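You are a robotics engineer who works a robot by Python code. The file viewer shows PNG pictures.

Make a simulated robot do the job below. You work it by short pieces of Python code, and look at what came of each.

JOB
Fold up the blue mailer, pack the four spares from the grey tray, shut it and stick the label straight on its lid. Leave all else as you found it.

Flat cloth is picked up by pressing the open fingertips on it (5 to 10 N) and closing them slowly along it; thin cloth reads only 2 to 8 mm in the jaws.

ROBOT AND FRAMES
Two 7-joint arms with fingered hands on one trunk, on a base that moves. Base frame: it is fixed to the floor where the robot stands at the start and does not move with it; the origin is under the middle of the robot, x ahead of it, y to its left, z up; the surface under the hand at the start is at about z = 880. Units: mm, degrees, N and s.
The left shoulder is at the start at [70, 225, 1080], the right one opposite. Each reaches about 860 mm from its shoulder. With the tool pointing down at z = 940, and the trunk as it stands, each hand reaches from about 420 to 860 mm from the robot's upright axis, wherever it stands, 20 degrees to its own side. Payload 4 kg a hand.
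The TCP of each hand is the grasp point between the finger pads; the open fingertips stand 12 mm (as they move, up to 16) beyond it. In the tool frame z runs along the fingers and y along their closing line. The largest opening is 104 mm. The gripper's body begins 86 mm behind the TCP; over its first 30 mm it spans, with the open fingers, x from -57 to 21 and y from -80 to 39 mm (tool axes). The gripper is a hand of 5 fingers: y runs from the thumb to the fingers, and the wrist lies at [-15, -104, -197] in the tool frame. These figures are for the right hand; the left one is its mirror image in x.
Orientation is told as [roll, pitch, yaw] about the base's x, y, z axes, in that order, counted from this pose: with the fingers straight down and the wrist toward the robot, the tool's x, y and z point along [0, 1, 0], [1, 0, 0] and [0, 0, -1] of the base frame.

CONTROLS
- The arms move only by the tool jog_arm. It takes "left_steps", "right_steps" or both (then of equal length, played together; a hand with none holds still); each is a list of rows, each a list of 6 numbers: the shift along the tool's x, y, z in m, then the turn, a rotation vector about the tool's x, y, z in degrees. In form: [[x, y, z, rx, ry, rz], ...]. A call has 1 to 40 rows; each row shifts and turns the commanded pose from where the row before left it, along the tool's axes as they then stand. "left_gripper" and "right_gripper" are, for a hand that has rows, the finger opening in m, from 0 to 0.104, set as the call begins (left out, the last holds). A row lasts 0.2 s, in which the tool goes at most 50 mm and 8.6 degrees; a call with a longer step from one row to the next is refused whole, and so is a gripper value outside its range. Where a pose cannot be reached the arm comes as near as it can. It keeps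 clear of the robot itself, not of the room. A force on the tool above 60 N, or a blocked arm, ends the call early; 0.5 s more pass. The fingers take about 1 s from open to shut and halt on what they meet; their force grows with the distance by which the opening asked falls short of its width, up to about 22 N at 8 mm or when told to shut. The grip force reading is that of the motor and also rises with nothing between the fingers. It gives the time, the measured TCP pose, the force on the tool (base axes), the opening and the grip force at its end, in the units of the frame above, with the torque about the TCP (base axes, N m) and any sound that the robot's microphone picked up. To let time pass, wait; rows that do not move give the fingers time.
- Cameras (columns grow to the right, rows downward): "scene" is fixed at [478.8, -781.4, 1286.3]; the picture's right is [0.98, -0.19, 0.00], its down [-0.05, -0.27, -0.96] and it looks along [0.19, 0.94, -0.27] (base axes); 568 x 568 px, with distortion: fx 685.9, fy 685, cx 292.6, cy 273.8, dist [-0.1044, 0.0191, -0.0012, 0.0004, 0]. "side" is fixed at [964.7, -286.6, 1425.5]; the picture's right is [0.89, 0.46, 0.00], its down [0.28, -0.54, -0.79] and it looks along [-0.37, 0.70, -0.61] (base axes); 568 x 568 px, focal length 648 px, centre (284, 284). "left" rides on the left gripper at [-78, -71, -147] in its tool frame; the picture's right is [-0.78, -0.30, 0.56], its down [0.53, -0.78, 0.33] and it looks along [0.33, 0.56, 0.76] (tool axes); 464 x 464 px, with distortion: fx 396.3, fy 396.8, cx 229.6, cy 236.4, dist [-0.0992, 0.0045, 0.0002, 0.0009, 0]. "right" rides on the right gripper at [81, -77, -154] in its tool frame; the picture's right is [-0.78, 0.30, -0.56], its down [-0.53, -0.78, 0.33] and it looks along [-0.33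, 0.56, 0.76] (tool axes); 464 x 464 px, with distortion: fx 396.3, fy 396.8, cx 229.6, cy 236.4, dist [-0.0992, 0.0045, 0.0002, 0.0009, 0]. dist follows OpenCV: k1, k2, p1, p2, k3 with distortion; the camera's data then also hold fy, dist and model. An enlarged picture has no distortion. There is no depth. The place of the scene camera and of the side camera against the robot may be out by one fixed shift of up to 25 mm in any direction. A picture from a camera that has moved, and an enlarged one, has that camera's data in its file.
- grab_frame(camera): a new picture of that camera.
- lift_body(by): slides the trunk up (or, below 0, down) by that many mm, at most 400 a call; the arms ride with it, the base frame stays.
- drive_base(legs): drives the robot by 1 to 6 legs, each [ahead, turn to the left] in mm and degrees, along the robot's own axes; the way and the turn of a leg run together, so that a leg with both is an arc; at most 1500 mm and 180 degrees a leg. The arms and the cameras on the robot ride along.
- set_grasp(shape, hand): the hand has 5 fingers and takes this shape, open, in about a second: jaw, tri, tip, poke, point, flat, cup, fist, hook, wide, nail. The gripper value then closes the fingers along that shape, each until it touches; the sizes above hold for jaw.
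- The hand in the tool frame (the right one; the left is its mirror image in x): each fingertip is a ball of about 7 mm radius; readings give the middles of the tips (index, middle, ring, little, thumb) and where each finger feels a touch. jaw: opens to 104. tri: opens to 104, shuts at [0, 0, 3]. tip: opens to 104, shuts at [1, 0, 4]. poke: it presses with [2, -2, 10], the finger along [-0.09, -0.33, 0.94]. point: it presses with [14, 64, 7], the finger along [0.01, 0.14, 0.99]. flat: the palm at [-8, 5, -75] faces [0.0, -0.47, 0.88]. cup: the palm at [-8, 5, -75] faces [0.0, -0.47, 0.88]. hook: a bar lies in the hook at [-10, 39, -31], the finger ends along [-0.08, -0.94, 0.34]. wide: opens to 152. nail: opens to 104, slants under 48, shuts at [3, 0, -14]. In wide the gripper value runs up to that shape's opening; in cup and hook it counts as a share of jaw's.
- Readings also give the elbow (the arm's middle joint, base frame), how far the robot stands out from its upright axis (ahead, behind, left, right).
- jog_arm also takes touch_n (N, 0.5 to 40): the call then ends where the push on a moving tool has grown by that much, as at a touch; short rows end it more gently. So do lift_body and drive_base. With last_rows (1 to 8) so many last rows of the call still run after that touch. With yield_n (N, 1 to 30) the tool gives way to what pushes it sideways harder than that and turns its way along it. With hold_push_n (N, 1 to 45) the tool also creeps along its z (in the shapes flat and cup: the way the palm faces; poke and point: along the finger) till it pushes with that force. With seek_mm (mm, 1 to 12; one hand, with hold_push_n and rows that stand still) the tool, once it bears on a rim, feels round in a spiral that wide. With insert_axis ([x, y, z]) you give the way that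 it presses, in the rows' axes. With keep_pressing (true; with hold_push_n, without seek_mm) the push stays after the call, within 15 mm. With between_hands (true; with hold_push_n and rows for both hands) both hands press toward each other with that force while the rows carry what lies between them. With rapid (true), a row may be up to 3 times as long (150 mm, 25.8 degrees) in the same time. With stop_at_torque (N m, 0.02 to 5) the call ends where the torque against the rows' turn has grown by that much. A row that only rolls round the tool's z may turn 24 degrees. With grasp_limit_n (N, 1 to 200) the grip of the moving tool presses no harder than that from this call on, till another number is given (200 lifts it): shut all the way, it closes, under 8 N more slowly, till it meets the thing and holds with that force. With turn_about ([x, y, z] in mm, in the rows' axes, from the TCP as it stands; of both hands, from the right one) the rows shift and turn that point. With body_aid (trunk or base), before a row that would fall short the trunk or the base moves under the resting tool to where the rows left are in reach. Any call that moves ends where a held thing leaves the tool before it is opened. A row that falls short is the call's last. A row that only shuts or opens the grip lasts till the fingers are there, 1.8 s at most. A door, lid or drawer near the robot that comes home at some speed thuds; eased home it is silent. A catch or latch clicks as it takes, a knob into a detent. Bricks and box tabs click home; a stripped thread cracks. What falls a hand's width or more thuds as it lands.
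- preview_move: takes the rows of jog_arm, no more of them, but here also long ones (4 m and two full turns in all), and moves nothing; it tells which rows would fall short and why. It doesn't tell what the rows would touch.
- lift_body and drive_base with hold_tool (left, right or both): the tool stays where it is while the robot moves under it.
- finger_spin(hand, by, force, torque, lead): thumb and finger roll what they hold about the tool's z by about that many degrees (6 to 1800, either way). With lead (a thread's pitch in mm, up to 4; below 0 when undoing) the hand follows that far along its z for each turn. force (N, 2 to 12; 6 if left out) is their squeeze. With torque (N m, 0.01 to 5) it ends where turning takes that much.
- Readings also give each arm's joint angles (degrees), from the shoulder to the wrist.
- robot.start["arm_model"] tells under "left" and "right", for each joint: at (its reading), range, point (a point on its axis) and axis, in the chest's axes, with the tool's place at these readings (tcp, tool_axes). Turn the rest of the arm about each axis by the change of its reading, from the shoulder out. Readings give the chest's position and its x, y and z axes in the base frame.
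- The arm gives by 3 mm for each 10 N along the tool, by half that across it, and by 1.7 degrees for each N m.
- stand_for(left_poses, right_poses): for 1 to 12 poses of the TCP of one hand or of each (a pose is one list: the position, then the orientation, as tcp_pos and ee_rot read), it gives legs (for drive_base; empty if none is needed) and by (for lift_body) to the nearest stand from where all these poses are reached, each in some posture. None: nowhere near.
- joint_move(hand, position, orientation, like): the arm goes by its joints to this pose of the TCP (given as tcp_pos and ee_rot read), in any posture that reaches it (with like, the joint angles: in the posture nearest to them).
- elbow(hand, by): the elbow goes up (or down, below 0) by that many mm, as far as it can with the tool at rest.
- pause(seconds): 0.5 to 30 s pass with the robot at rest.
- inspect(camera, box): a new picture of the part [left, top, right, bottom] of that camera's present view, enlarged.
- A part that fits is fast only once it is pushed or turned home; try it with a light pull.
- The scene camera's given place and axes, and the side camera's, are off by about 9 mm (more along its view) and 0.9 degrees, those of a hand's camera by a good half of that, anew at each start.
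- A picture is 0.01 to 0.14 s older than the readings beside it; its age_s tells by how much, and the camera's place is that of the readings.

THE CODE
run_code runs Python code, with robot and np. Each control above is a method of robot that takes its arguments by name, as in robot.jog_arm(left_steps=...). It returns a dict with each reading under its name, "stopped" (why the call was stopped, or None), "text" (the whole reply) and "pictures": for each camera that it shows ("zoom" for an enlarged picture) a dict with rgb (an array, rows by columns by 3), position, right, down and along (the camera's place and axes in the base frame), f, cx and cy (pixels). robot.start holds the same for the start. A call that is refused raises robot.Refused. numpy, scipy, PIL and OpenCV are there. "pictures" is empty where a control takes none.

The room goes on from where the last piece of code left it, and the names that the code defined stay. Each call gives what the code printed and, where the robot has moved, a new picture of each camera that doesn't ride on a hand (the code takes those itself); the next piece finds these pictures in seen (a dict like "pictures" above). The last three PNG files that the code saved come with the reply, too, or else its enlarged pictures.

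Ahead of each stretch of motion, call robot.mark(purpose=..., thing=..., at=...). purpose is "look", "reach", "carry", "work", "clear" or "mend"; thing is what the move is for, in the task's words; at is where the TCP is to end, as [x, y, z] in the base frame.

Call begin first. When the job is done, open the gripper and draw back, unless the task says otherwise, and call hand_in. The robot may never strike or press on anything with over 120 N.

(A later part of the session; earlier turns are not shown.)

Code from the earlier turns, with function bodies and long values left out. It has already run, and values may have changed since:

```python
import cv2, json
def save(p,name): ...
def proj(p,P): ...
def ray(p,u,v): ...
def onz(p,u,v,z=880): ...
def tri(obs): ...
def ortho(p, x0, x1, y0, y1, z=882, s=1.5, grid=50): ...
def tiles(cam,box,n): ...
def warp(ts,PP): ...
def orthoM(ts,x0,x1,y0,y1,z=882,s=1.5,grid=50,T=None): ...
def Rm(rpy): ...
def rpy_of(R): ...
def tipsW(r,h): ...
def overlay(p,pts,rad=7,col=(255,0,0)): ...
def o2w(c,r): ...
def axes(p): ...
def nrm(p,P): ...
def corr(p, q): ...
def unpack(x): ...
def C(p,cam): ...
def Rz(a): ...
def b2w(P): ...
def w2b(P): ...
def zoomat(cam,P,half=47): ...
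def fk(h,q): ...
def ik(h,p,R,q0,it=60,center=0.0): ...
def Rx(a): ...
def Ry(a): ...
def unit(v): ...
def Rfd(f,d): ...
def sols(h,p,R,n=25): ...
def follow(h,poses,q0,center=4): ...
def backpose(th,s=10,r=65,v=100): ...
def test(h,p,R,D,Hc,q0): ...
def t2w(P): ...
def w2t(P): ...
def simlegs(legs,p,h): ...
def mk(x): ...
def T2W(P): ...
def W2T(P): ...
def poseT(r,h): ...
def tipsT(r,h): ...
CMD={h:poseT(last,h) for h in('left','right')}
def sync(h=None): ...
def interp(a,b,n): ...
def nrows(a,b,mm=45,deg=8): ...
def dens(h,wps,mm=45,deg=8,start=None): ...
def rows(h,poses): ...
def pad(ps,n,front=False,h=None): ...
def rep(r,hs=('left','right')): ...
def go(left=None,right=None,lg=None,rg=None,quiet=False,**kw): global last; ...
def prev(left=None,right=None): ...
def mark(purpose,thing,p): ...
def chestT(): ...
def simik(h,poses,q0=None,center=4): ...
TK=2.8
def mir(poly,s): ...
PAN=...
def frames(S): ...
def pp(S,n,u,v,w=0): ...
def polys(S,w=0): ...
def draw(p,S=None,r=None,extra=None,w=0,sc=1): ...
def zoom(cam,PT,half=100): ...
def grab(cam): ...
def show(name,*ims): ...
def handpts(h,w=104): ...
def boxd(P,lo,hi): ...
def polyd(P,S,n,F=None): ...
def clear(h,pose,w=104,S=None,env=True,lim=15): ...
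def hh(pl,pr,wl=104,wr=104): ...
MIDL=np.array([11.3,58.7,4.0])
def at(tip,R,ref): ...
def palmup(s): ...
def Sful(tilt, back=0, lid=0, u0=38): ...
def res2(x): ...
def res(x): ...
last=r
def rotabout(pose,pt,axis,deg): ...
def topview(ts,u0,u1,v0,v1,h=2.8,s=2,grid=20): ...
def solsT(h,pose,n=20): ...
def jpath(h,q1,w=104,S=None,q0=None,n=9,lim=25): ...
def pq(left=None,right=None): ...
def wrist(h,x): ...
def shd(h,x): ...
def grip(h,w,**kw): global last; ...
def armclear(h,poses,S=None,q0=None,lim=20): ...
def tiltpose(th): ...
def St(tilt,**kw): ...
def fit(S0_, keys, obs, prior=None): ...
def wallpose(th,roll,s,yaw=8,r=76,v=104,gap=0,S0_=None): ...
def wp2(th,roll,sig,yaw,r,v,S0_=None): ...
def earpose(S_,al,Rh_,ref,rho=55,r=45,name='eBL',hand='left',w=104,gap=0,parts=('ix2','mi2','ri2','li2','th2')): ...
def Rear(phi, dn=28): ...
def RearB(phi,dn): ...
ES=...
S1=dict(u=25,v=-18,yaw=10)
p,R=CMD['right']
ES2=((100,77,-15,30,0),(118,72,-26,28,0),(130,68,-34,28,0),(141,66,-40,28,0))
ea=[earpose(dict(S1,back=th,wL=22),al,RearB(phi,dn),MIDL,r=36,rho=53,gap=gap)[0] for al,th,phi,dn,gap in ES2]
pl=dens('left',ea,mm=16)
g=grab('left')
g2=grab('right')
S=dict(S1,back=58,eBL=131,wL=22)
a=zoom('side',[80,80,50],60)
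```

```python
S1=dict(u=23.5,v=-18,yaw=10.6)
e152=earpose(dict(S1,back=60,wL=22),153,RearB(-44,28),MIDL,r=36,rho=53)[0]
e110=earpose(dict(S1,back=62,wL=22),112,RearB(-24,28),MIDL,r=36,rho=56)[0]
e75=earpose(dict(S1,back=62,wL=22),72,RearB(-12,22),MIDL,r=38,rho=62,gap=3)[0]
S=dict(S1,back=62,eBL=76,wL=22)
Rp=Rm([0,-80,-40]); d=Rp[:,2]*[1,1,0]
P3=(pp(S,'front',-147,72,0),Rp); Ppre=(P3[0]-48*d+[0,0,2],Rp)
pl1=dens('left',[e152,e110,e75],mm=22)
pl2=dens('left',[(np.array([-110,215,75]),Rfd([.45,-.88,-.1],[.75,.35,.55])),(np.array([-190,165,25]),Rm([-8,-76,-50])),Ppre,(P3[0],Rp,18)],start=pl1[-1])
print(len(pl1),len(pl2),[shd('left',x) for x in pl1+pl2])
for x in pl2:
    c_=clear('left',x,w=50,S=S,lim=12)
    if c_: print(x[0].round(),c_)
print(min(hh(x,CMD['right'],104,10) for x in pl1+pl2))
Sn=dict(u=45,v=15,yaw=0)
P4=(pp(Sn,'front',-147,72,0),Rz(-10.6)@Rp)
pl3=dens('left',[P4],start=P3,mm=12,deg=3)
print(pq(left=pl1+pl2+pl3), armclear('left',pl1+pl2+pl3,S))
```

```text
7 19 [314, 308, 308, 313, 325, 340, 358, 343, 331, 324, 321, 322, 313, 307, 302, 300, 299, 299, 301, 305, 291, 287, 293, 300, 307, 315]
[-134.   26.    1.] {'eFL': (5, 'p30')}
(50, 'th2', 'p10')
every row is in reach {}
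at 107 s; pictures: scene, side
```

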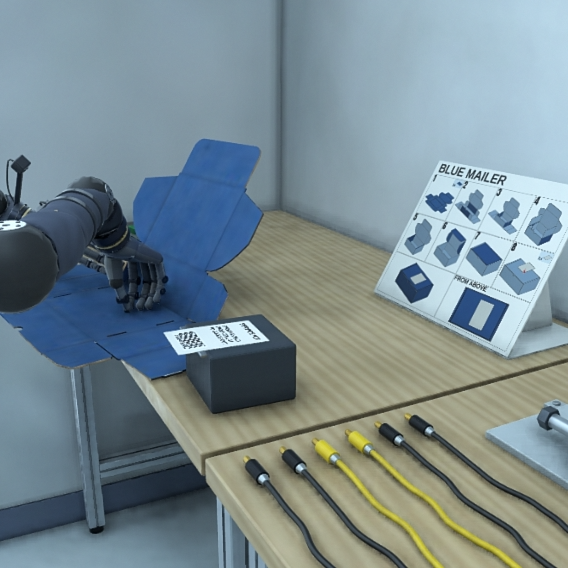

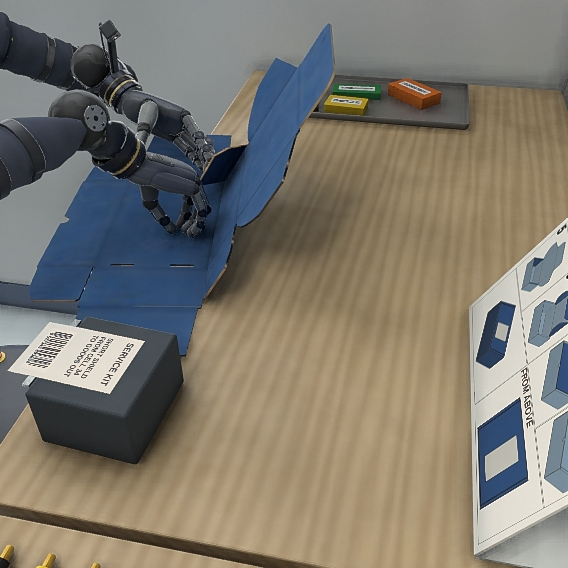

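```python
mark('work','back-left ear of the mailer',pl1[-1][0])
r=go(left=pl1,quiet=True)
mark('reach','front wall of the mailer',P3[0])
r=go(left=pl2,lg=45)
print(tipsT(r,'left'))
a=zoom('side',[0,0,60],200); b=zoom('scene',[30,0,110],140)
show('a.png',draw(a,S,last,w=0,sc=1.3),draw(b,S,last,w=0,sc=1.3))
```

```text
left p [-132.6   25.8    0.2] rpy [  3.3 -80.3 -43. ] cmd-err [ 1.6  0.1 -1.2] 0.7 F [ 0.6 -1.2  0.5] w 44.5 g 0.0 q [ -29.    5.  -14.  128.  128.  -30. -122.]
  | right_touch: [[9.6, 8.7, 10.3], [-7.1, 9.4, 11.1], -, -, [4.3, -10.2, 9.7]]
  | left joints allow a turn about the tool's z of: [130.0, -40.0]
[[-129.5   15.9   28.6]
 [-118.9   28.8   27.7]
 [-111.6   42.7   29.8]
 [-110.9   62.8   34.3]
 [-133.6   27.5  -31.1]]
at 114 s; pictures: scene, side, a.png
```

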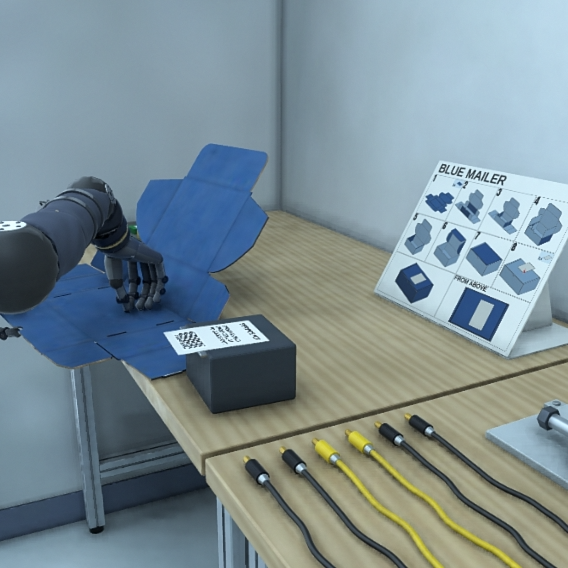

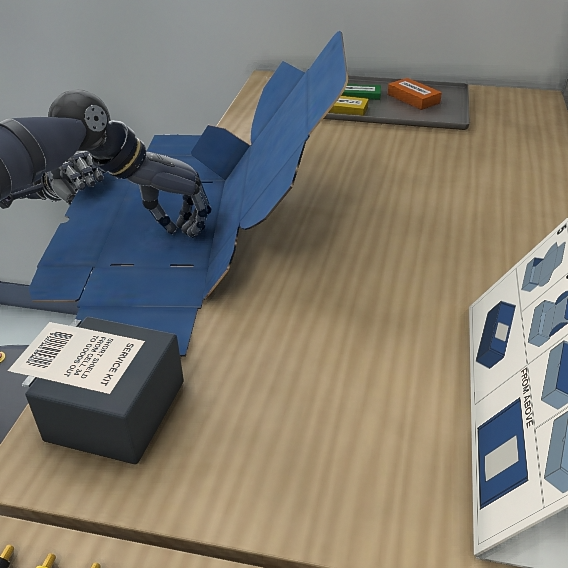

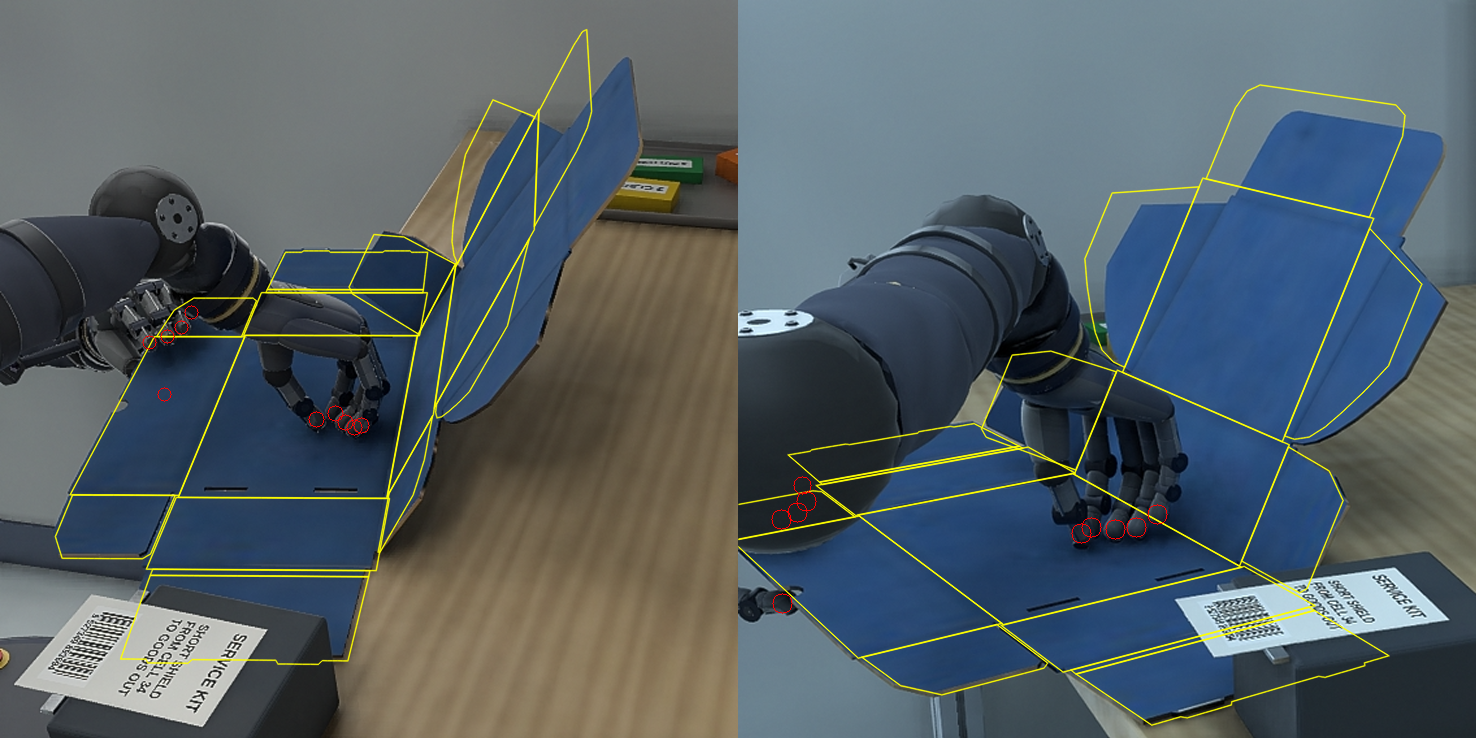

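```python
r=grip('left',0,grasp_limit_n=18)
if r['left_grip_force']>5:
    p,R=CMD['right']
    Rh=Ry(7)@Rm([0,0,38])
    Hh=(np.array([45+26,15-45,14.0]),Rh)
    up=(p+[0,0,26],R)
    pl=[CMD['left']]*2+dens('left',[P4],mm=12,deg=2.5)
    pr=[(p+[0,0,16],R),up]+interp(up,(Hh[0]+[0,0,9],Rh),len(pl)-2)
    mark('carry','blue mailer',P4[0])
    r=go(left=pl,right=pr,rg=0)
    dn=(Hh[0]+[0,0,-17],Rh)
    mark('work','blue mailer',Hh[0])
    r=go(right=[(Hh[0]+[0,0,1],Rh),(Hh[0]+[0,0,-6],Rh),(Hh[0]+[0,0,-12],Rh),dn,dn])
    print(tipsT(r,'right'))
S=dict(Sn,back=54,eBL=76,wL=22)
a=zoom('side',[30,0,60],200); b=zoom('scene',[60,0,110],140)
show('a.png',draw(a,S,last,w=0,sc=1.3),draw(b,S,last,w=0,sc=1.3))
show('b.png',topview([a],-150,150,-310,330))
```

```text
left p [-131.5   25.3    1.1] rpy [  4.2 -80.3 -44. ] cmd-err [ 2.8 -0.4 -0.3] 0.8 F [2.1 1.7 2.7] w 0.2 g 18.5 q [ -29.    5.  -14.  128.  128.  -30. -122.]
  | left_touch: [[-8.4, 0.4, 4.4], [9.9, 0.0, 5.2], [27.5, 0.1, 0.4], [41.8, -0.8, -10.8], [-1.5, -3.3, 2.0]]
  | right_touch: [[10.5, 8.9, 10.9], [-6.8, 8.9, 11.3], -, -, [4.1, -9.8, 10.0]]
  | left joints allow a turn about the tool's z of: [130.0, -40.0]
STOPPED: stopped in row 4 (right hand): the held thing left the tool; the commanded pose is now the measured one
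left p [-130.4   25.2    1.3] rpy [  4.2 -80.2 -44. ] cmd-err [-28.4 -61.8  -0.1] 10.7 F [ 0.6 -0.8  1.9] w 0.2 g 17.8 q [ -29.    5.  -13.  128.  128.  -31. -122.]
right p [ 47.1 -44.6  22.4] rpy [ 0.1  0.3 39.8] cmd-err [-23.9 -14.6  -0.6] 6.9 F [-0.2 -0.7 -0.7] w 0.0 g 0.0 q [  91.   35.  -87.  102. -107.   61. -148.]
  | left_touch: [[-6.2, 0.4, 5.4], [9.9, -0.1, 5.8], [26.8, -0.2, 0.4], [41.8, -3.3, -10.6], [-0.4, -2.8, 1.9]]
  | left joints allow a turn about the tool's z of: [120.0, -30.0]
  | right joints allow a turn about the tool's z of: [340.0, -10.0]
  | stopped in row 4 (right hand): the held thing left the tool; the commanded pose is now the measured one
right p [ 70.8 -27.7  13. ] rpy [ 4.5  4.4 38.3] cmd-err [-0.2  2.3 16. ] 1.1 F [-2.2  0.7 26.1] w 0.0 g 22.4 q [  90.   29.  -87.   90. -101.   62. -153.]
  | left_touch: [[-5.9, -0.2, 4.8], [9.5, 0.1, 4.6], [27.1, 0.7, 1.4], [42.3, -2.6, -11.6], [0.1, -3.3, 1.8]]
  | right joints allow a turn about the tool's z of: [140.0, -10.0]
[[ 71.2 -22.5  10.2]
 [ 78.9 -36.2   9.5]
 [ 89.6 -46.4  10.7]
 [102.9 -57.4  21.2]
 [ 72.2 -30.8  10.9]]
at 118 s; pictures: scene, side, a.png, b.png
```

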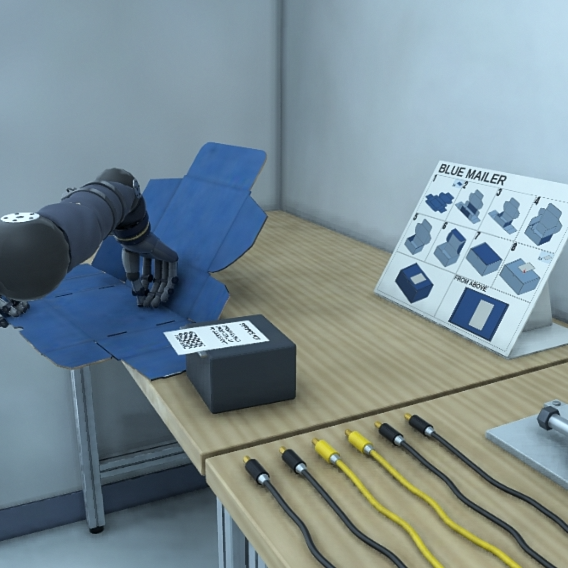

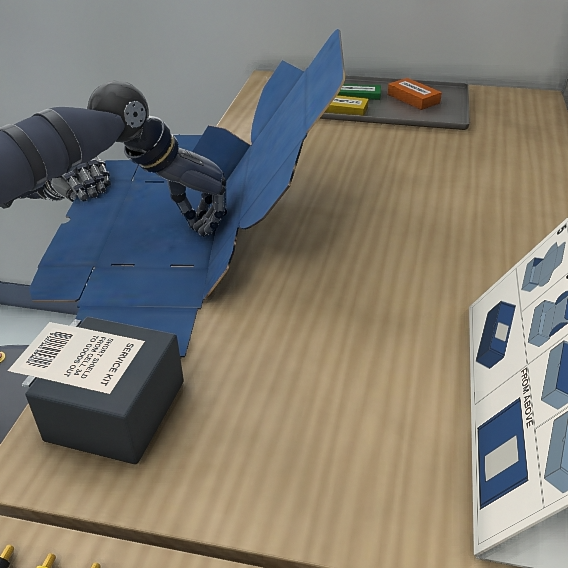

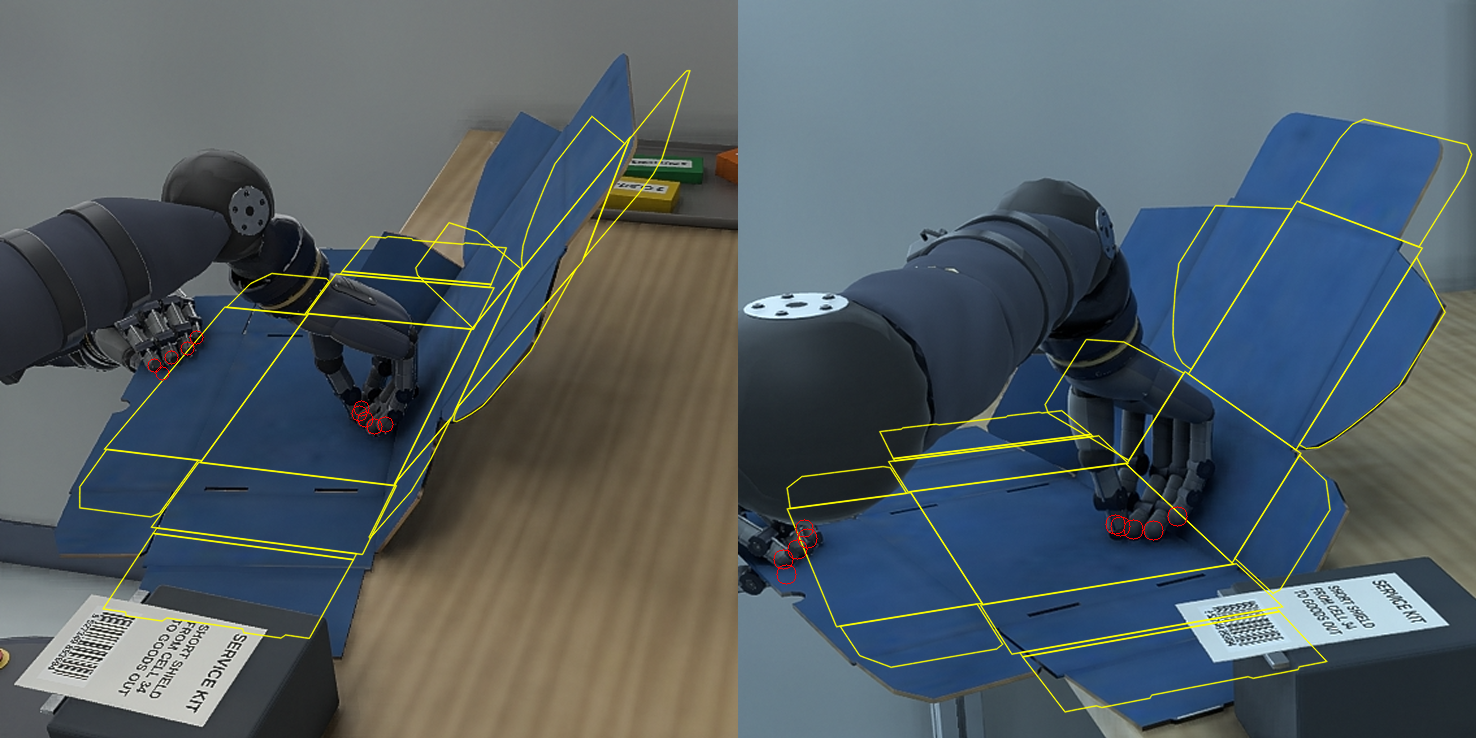

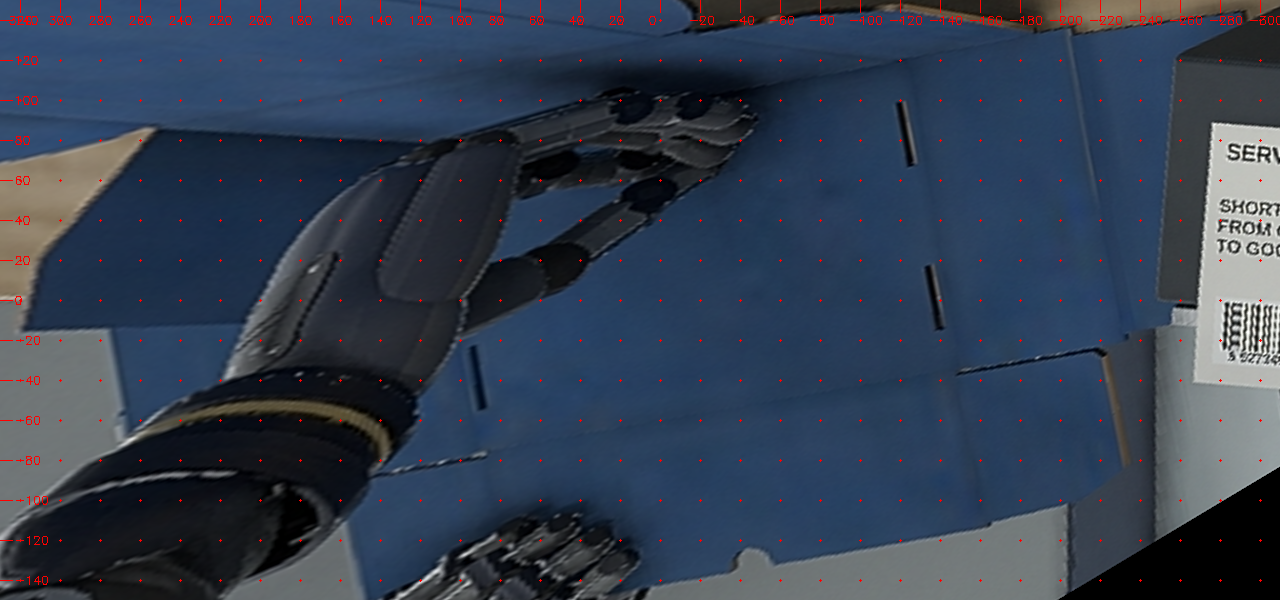

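```python
class Stop(Exception): pass
def gx(**kw):
    r=go(**kw)
    if r['stopped']: raise Stop(r['stopped'])
    return r
mark('mend','blue mailer',Hh[0]+[0,0,9])
r=go(right=[(Hh[0]+[0,0,-3],Rh),(Hh[0]+[-2,0,9],Rh)])
if poseT(r,'right')[0][2]>18:
    p,R=CMD['left']
    P4b=(p+(P4[0]-P3[0]),Rz(-10.6)@R)
    mark('carry','blue mailer',P4b[0])
    r=gx(left=dens('left',[P4b],mm=12,deg=2.5))
    sync('right')
    mark('work','blue mailer',Hh[0])
    r=gx(right=[(Hh[0]+[0,0,1],Rh),(Hh[0]+[0,0,-6],Rh),(Hh[0]+[0,0,-12],Rh),dn,dn])
S=dict(Sn,back=54,eBL=76,wL=22)
a=zoom('side',[30,0,60],200); b=zoom('scene',[60,0,110],140)
show('a.png',draw(a,S,last,w=0,sc=1.3),draw(b,S,last,w=0,sc=1.3))
show('b.png',topview([a],-150,150,-310,330))
```

```text
right p [ 67.8 -29.9  22.2] rpy [ 4.3  5.5 38.2] cmd-err [-1.2  0.1 -0.8] 0.1 F [ 0.1 -0.3  0.4] w 0.0 g 21.8 q [  91.   29.  -86.   91.  -99.   64. -152.]
  | left_touch: [[-5.0, 0.0, 5.5], [9.4, 0.2, 5.4], [27.4, -0.4, 0.7], [43.6, -3.3, -12.1], [-1.4, -2.5, 2.0]]
  | right joints allow a turn about the tool's z of: [140.0, -10.0]
left p [-97.6  86.2   0.7] rpy [  4.1 -80.4 -54.5] cmd-err [ 0.6 -0.3 -0.6] 0.2 F [-0.5 -0.3  3.2] w 0.2 g 18.0 q [ -19.   18.   -4.  121.  137.  -40. -109.]
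  | left_touch: [[-5.4, 0.1, 4.7], [10.4, -0.4, 4.2], [27.0, -0.2, 0.2], [43.3, -2.8, -12.2], [-0.5, -3.4, 2.5]]
  | left joints allow a turn about the tool's z of: [170.0, -80.0]
right p [ 73.4 -28.2  13. ] rpy [ 4.7  4.4 38.1] cmd-err [ 2.4  1.8 16. ] 1.2 F [-1.1 -0.9 25.6] w 0.0 g 22.3 q [  89.   29.  -86.   90. -100.   62. -153.]
  | left_touch: [[-3.7, 0.2, 4.5], [11.1, -0.4, 4.6], [26.0, 0.3, 0.0], [44.1, -2.8, -11.6], [0.1, -3.4, 2.6]]
  | right joints allow a turn about the tool's z of: [140.0, -10.0]
at 122 s; pictures: scene, side, a.png, b.png
```

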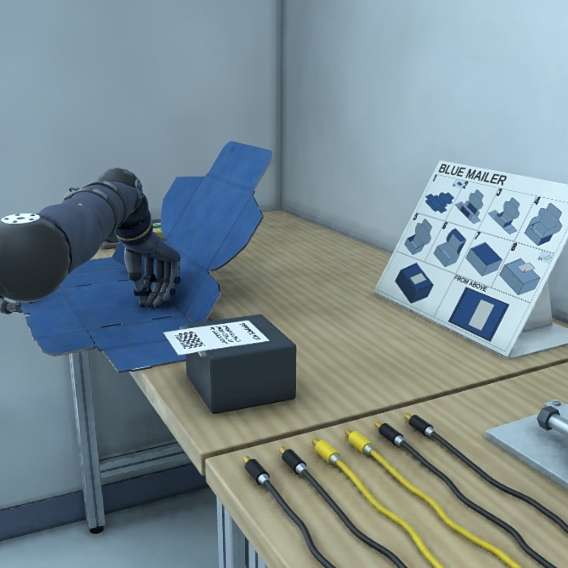

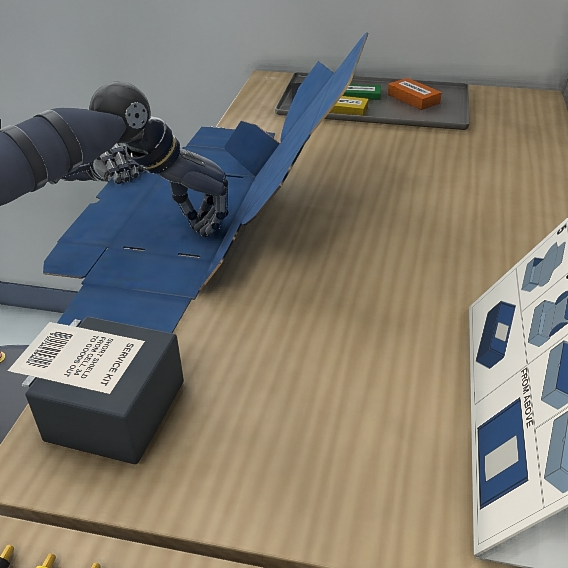

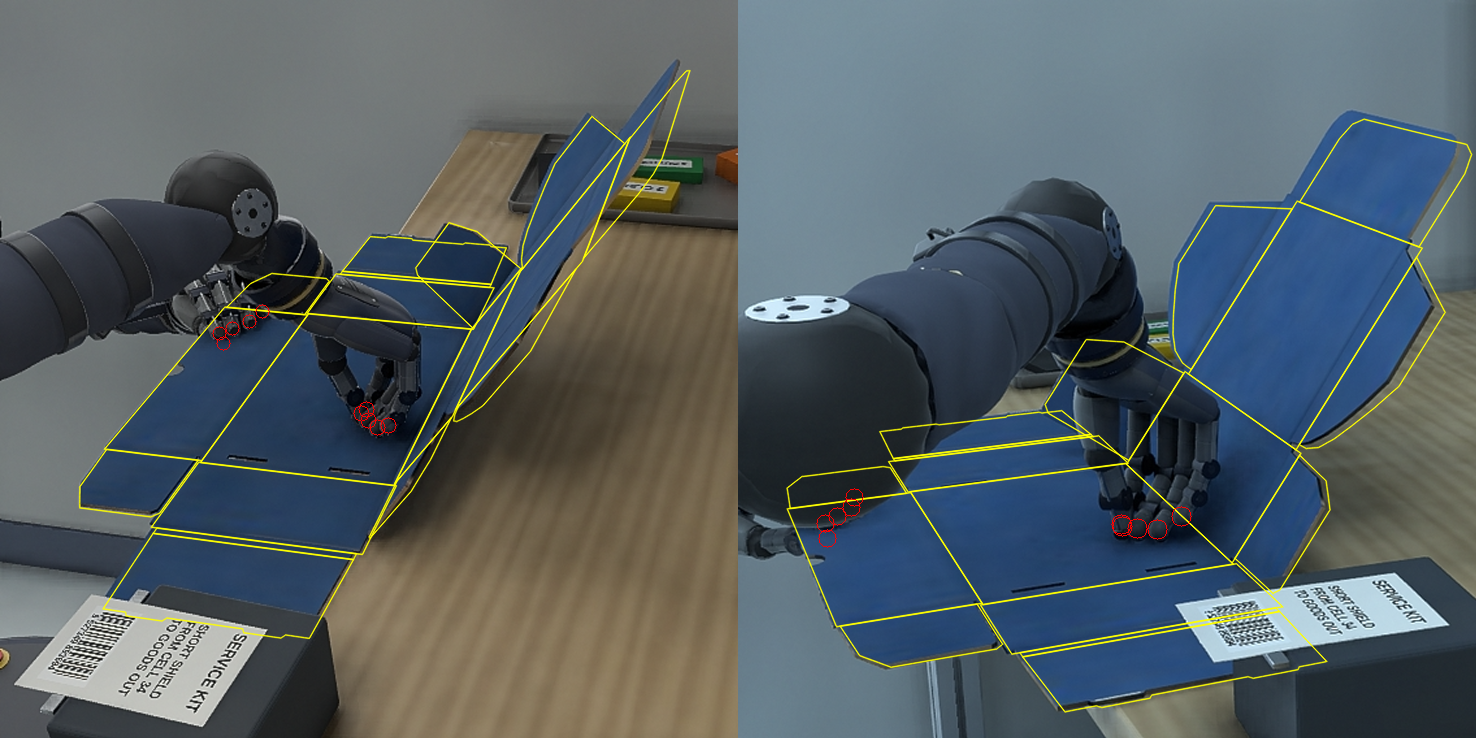

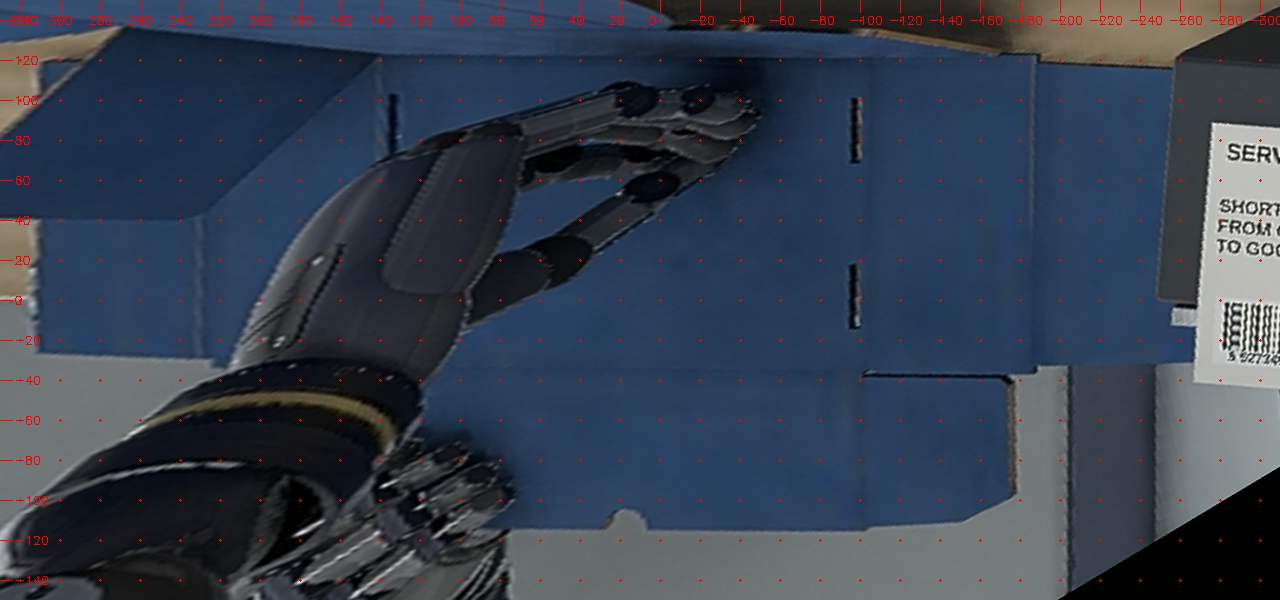

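```python
S1=dict(u=45,v=18,yaw=-0.4,back=56,eBL=76,wL=22)
def touchpose(S_,name,u,v,R,ref,hand='left',w=104,gap=0,side=-1,prefix=None):
    # put ref near the panel point and slide along the panel normal until the hand just touches that face
    Rb,tb=frames(S_)[name]; x=at(pp(S_,name,u,v,side*25),R,ref)
    P,rr,N=handpts(hand,w); q=(P@R.T+x[0]-tb)@Rb; poly=np.array(PAN[name][3],np.float32); m=-1e9
    for i in range(len(P)):
        if prefix and not N[i].startswith(prefix): continue
        d=max(0,-cv2.pointPolygonTest(poly,(float(q[i,0]),float(q[i,1])),True))
        if d<rr[i]: m=max(m,-side*q[i,2]+np.sqrt(rr[i]**2-d*d)+TK/2)
    return (x[0]+side*Rb[:,2]*(m+gap),R)
TH55=np.array([0,-35.3,2.5])
FS=((0,-80,-52),(18,-80,-52),(40,-78,-54),(62,-74,-56),(85,-68,-58),(105,-60,-58),(122,-52,-55),(134,-46,-52),(141,-43,-50))
fa=[]
for th,pit,yaw in FS:
    S_=dict(S1,front=th); x=touchpose(S_,'front',-78.5-63,74,Rm([0,pit,yaw]),TH55,w=55,prefix='th'); fa.append(x)
    print(th,x[0].round(),shd('left',x),clear('left',x,w=55,S=S_,lim=10),hh(x,poseT(last,'right'),55,0),{k:v for k,v in clear('right',poseT(last,'right'),w=0,S=S_,lim=12).items() if k not in('table','base')})
pl=dens('left',fa,mm=16); o=simik('left',pl); print(len(pl),pq(left=pl),armclear('left',pl,S1))
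```

```text
0 [-94.  90.  21.] 341 {'front': (0, 'th1'), 'eFL': (4, 'th0')} (138, 'ix2', 'cam0') {}
18 [-93.  90.  48.] 323 {'front': (0, 'th2'), 'eFL': (6, 'th0')} (120, 'ix2', 'cam0') {}
40 [-84.  89.  70.] 315 {'front': (0, 'th2')} (101, 'ix2', 'cam0') {}
62 [-66.  87.  87.] 316 {'front': (0, 'th2')} (81, 'ix2', 'cam0') {}
85 [-42.  83.  97.] 328 {'front': (0, 'th2')} (64, 'ix2', 'cam0') {}
105 [-17.  79.  96.] 340 {'front': (0, 'th2')} (58, 'ix2', 'cam0') {}
122 [ 4. 76. 89.] 345 {'front': (0, 'th2')} (63, 'ix1', 'cam0') {}
134 [18. 74. 80.] 349 {'front': (0, 'th2')} (64, 'mi2', 'ix0') {}
141 [26. 74. 74.] 351 {'front': (0, 'th2')} (58, 'ix2', 'ix0') {'front': (11, 'th0')}
left ik maxerr 0.0 min margin 16 end q [ 28.  32. -18. 121.  63. -50.  -9.] min elbow h -118
17 every row is in reach {}
at 122 s; pictures: scene, side
```

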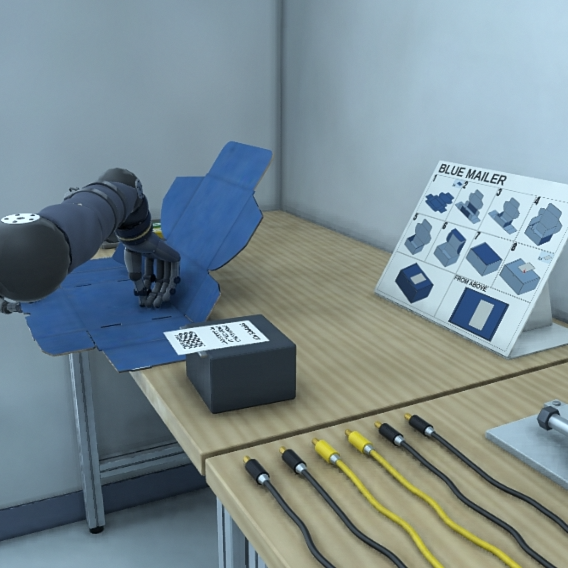

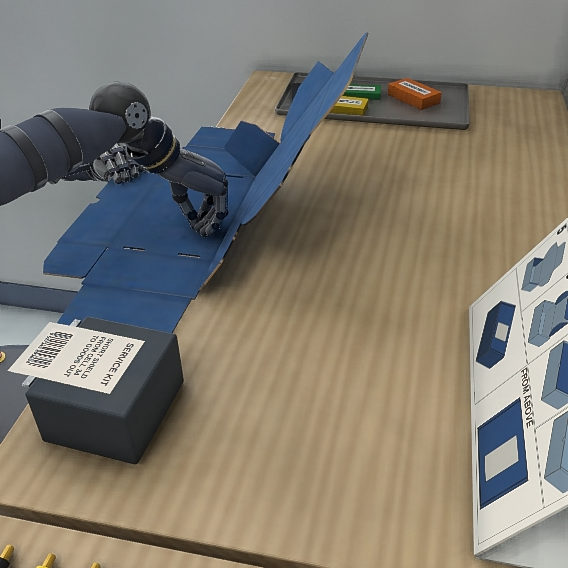

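```python
pl=[CMD['left']]+dens('left',fa[:5],mm=14)
mark('work','front wall of the mailer',pl[-1][0])
r=gx(left=pl,lg=55); rep(r,['right'])
S=dict(S1,front=85)
a=zoom('side',[0,0,60],160); b=zoom('scene',[0,0,60],110)
show('a.png',draw(a,S,last,w=0,sc=1.3),draw(b,S,last,w=0,sc=1.3))
```

```text
left p [-45.9  83.2  96.9] rpy [ -0.3 -67.9 -57.8] cmd-err [-4.3 -0.2 -0.2] 0.2 F [-2.9 -0.5 -1.4] w 50.6 g 0.0 q [ 11.  49. -20. 127. 131. -16. -73.]
  | left_touch: [-, -, -, -, [3.5, -31.4, 11.1]]
  | left joints allow a turn about the tool's z of: [230.0, -60.0]
right p [ 73.4 -28.1  13. ] rpy [ 4.6  4.4 38.1] cmd-err [ 2.4  1.9 16. ] 1.2 F [ 1.5 -1.7 23. ] w 0.0 g 21.9 q [  89.   29.  -86.   90. -100.   62. -153.]
  | left_touch: [-, -, -, -, [3.5, -31.4, 11.1]]
  | left joints allow a turn about the tool's z of: [230.0, -60.0]
at 127 s; pictures: scene, side, a.png
```

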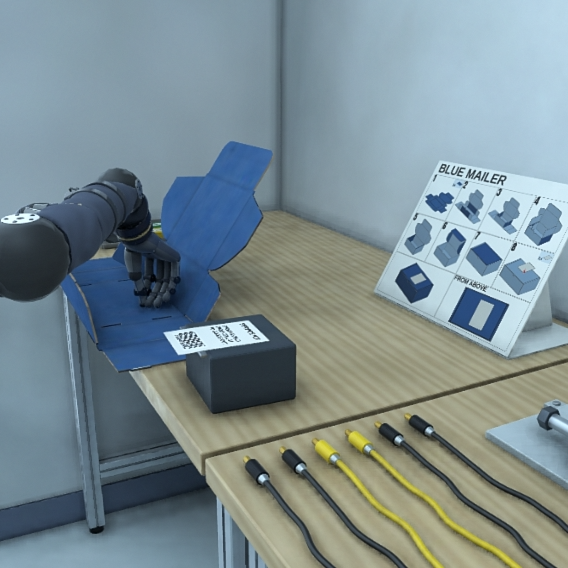

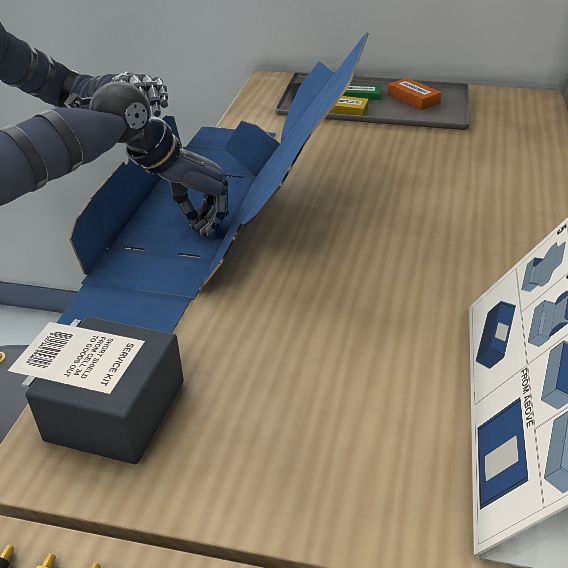

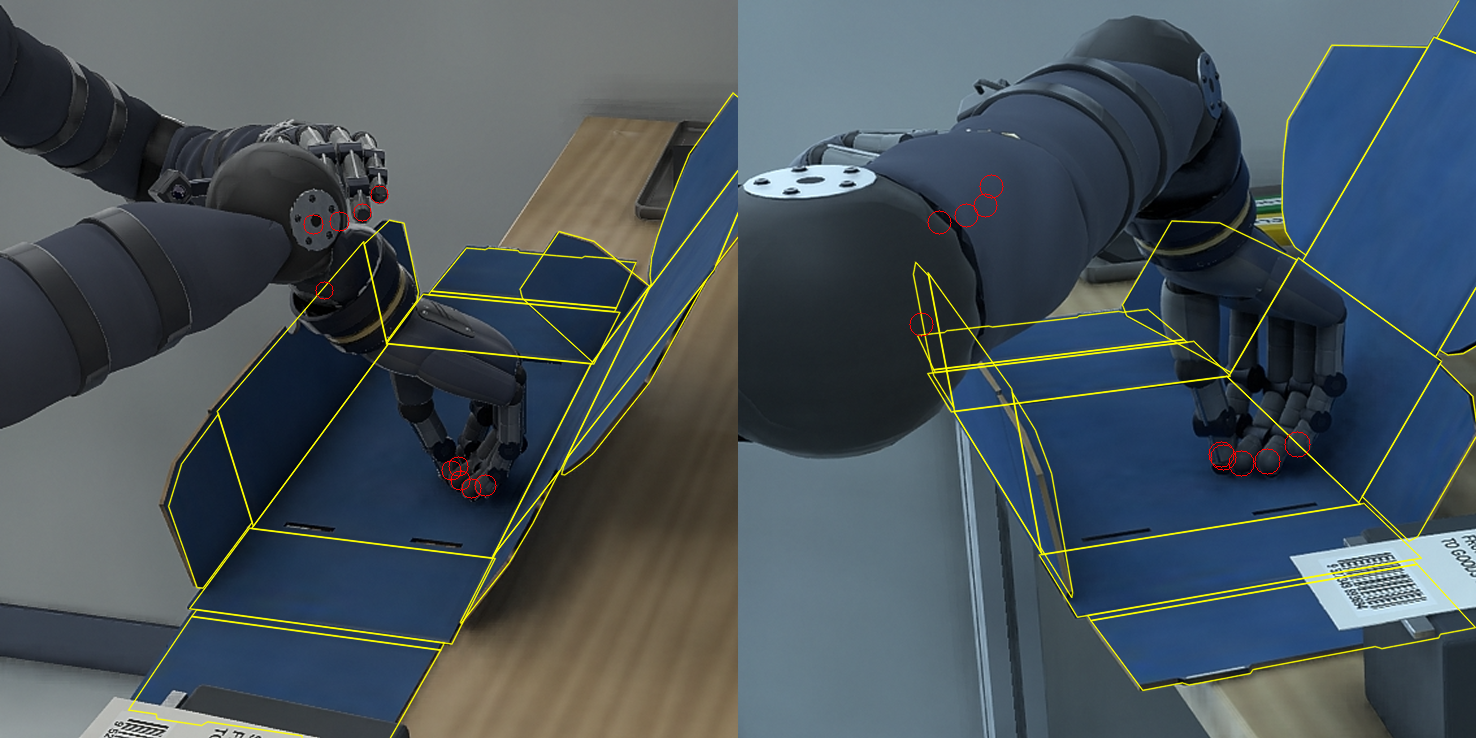

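```python
FS2=((148,-40,-50),(156,-37,-50),(164,-35,-50))
fb=[]
for th,pit,yaw in FS2:
    S_=dict(S1,front=th); x=touchpose(S_,'front',-78.5-63,74,Rm([0,pit,yaw]),TH55,w=55,prefix='th'); fb.append(x)
    print(th,x[0].round(),clear('left',x,w=55,S=S_,lim=10),hh(x,poseT(last,'right'),55,0),{k:v for k,v in clear('right',poseT(last,'right'),w=0,S=S_,lim=12).items() if k not in('table','base')})
mark('work','front wall of the mailer',fa[-1][0])
r=gx(left=dens('left',fa[5:8],mm=14))
r=go(left=dens('left',[fa[8]]+fb,mm=5),touch_n=6)
S=dict(S1,front=145)
a=zoom('side',[0,0,40],130); b=zoom('scene',[0,-60,40],80)
show('a.png',draw(a,S,last,w=0,sc=1.3),draw(b,S,last,w=0,sc=1.3))
```

```text
148 [32. 73. 67.] {'front': (0, 'th2')} (51, 'ix2', 'ix0') {'front': (8, 'th1')}
156 [38. 72. 58.] {'front': (0, 'th2')} (46, 'ix2', 'ix0') {'front': (6, 'th1')}
164 [43. 71. 50.] {'front': (0, 'th2')} (42, 'ix2', 'ix0') {'front': (5, 'th1')}
left p [15.3 76.7 82.4] rpy [ -0.4 -45.9 -51.5] cmd-err [-3.1  2.3  2.4] 0.3 F [-2.6 -1.2  2.4] w 55.4 g 0.1 q [  98.   62. -110.  122.  140.   10.  -52.]
  | left_touch: [-, -, -, -, [6.2, -38.0, 11.1]]
  | left joints allow a turn about the tool's z of: [200.0, -40.0]
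STOPPED: stopped in row 4 (left hand): the force on the tool changed by as much as was asked; the commanded pose now lies on the row's line, as far along as the tool got
left p [22.5 76.5 77. ] rpy [ -0.  -42.1 -49.9] cmd-err [-20.4   5.4  27.4] 7.1 F [-3.  -0.3  1.8] w 57.4 g 0.1 q [ 109.   58. -121.  122.  149.   13.  -56.]
  | left_touch: [-, -, -, -, [7.3, -41.1, 11.1]]
  | left joints allow a turn about the tool's z of: [200.0, -30.0]
  | stopped in row 4 (left hand): the force on the tool changed by as much as was asked; the commanded pose now lies on the row's line, as far along as the tool got
at 130 s; pictures: scene, side, a.png
```

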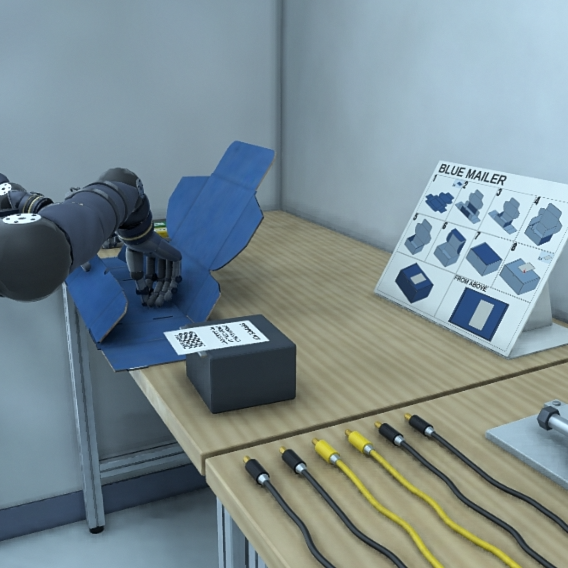

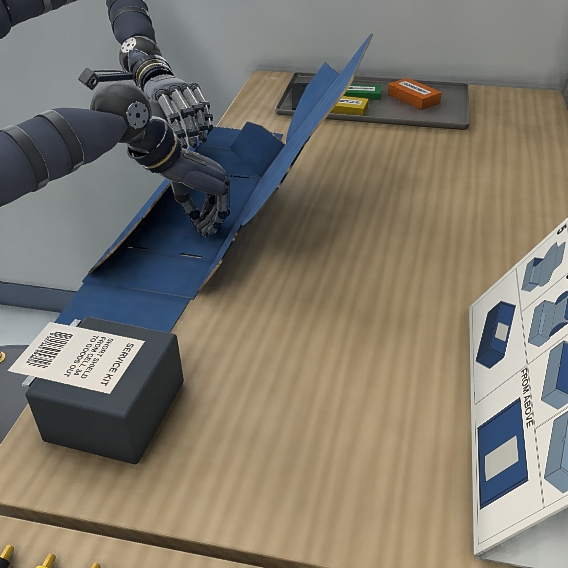

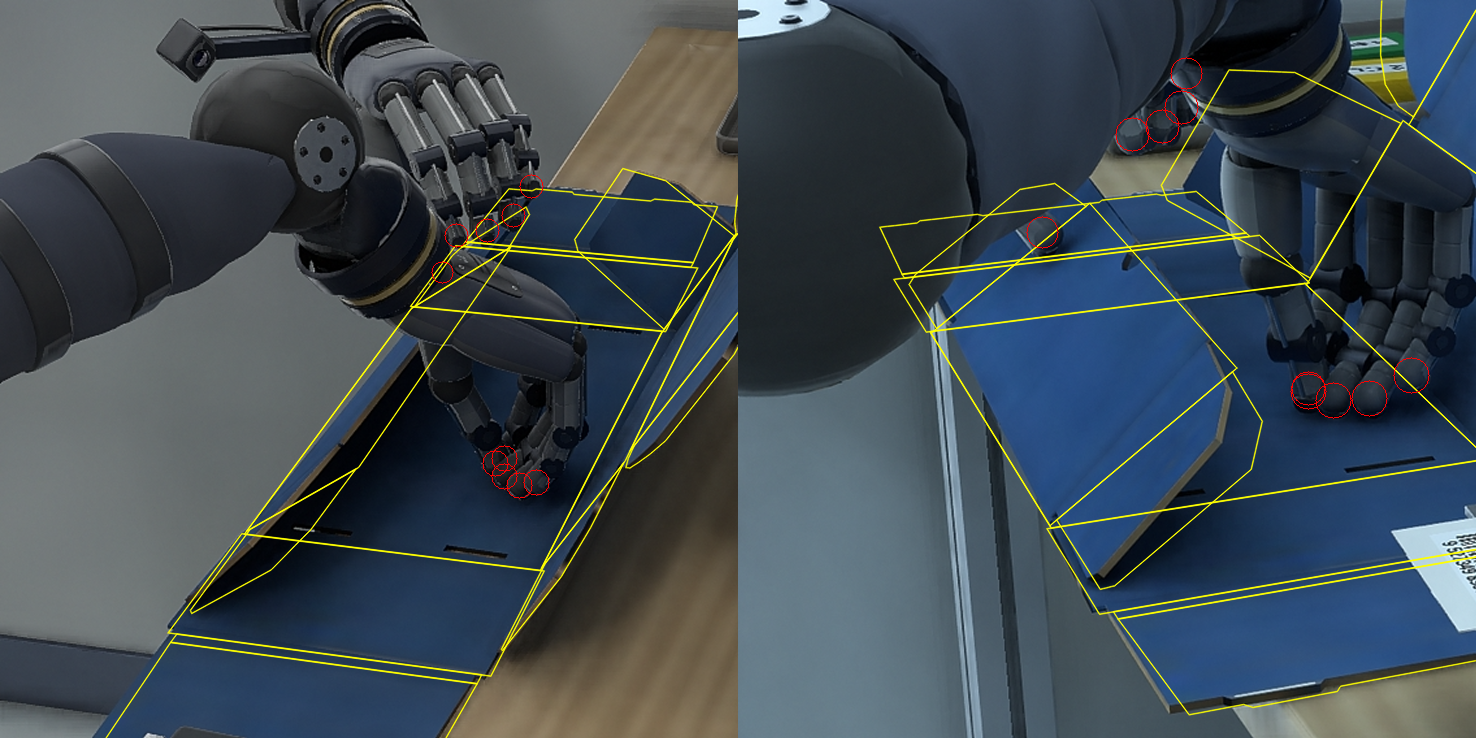

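```python
S1.update(u=46.5,v=18,yaw=-1.2)
p,R=CMD['left']
tg=[touchpose(dict(S1,front=th),'front',-78.5-60,74,R,TH55,w=55,prefix='th') for th in (145,153)]
print([x[0]-p for x in tg],pq(left=tg))
r=gx(left=dens('left',tg,mm=6)+[tg[-1]]*2)
S=dict(S1,front=141)
a=zoom('side',[0,0,40],130); b=zoom('scene',[0,-60,40],80)
show('a.png',draw(a,S,last,w=0,sc=1.3),draw(b,S,last,w=0,sc=1.3))
```

```text
[array([ 7. , -2.6, -8.4]), array([ 12.4,  -2.7, -14.9])] every row is in reach
left p [33.4 71.4 64.5] rpy [ -0.1 -41.2 -49.7] cmd-err [-1.5 -2.4  2.4] 0.9 F [-4.4  0.4  8.9] w 53.4 g 0.0 q [ 106.   56. -120.  119.  147.   12.  -55.]
  | left_touch: [-, -, -, -, [3.6, -35.3, 10.8]]
  | left joints allow a turn about the tool's z of: [190.0, -30.0]
at 134 s; pictures: scene, side, a.png
```

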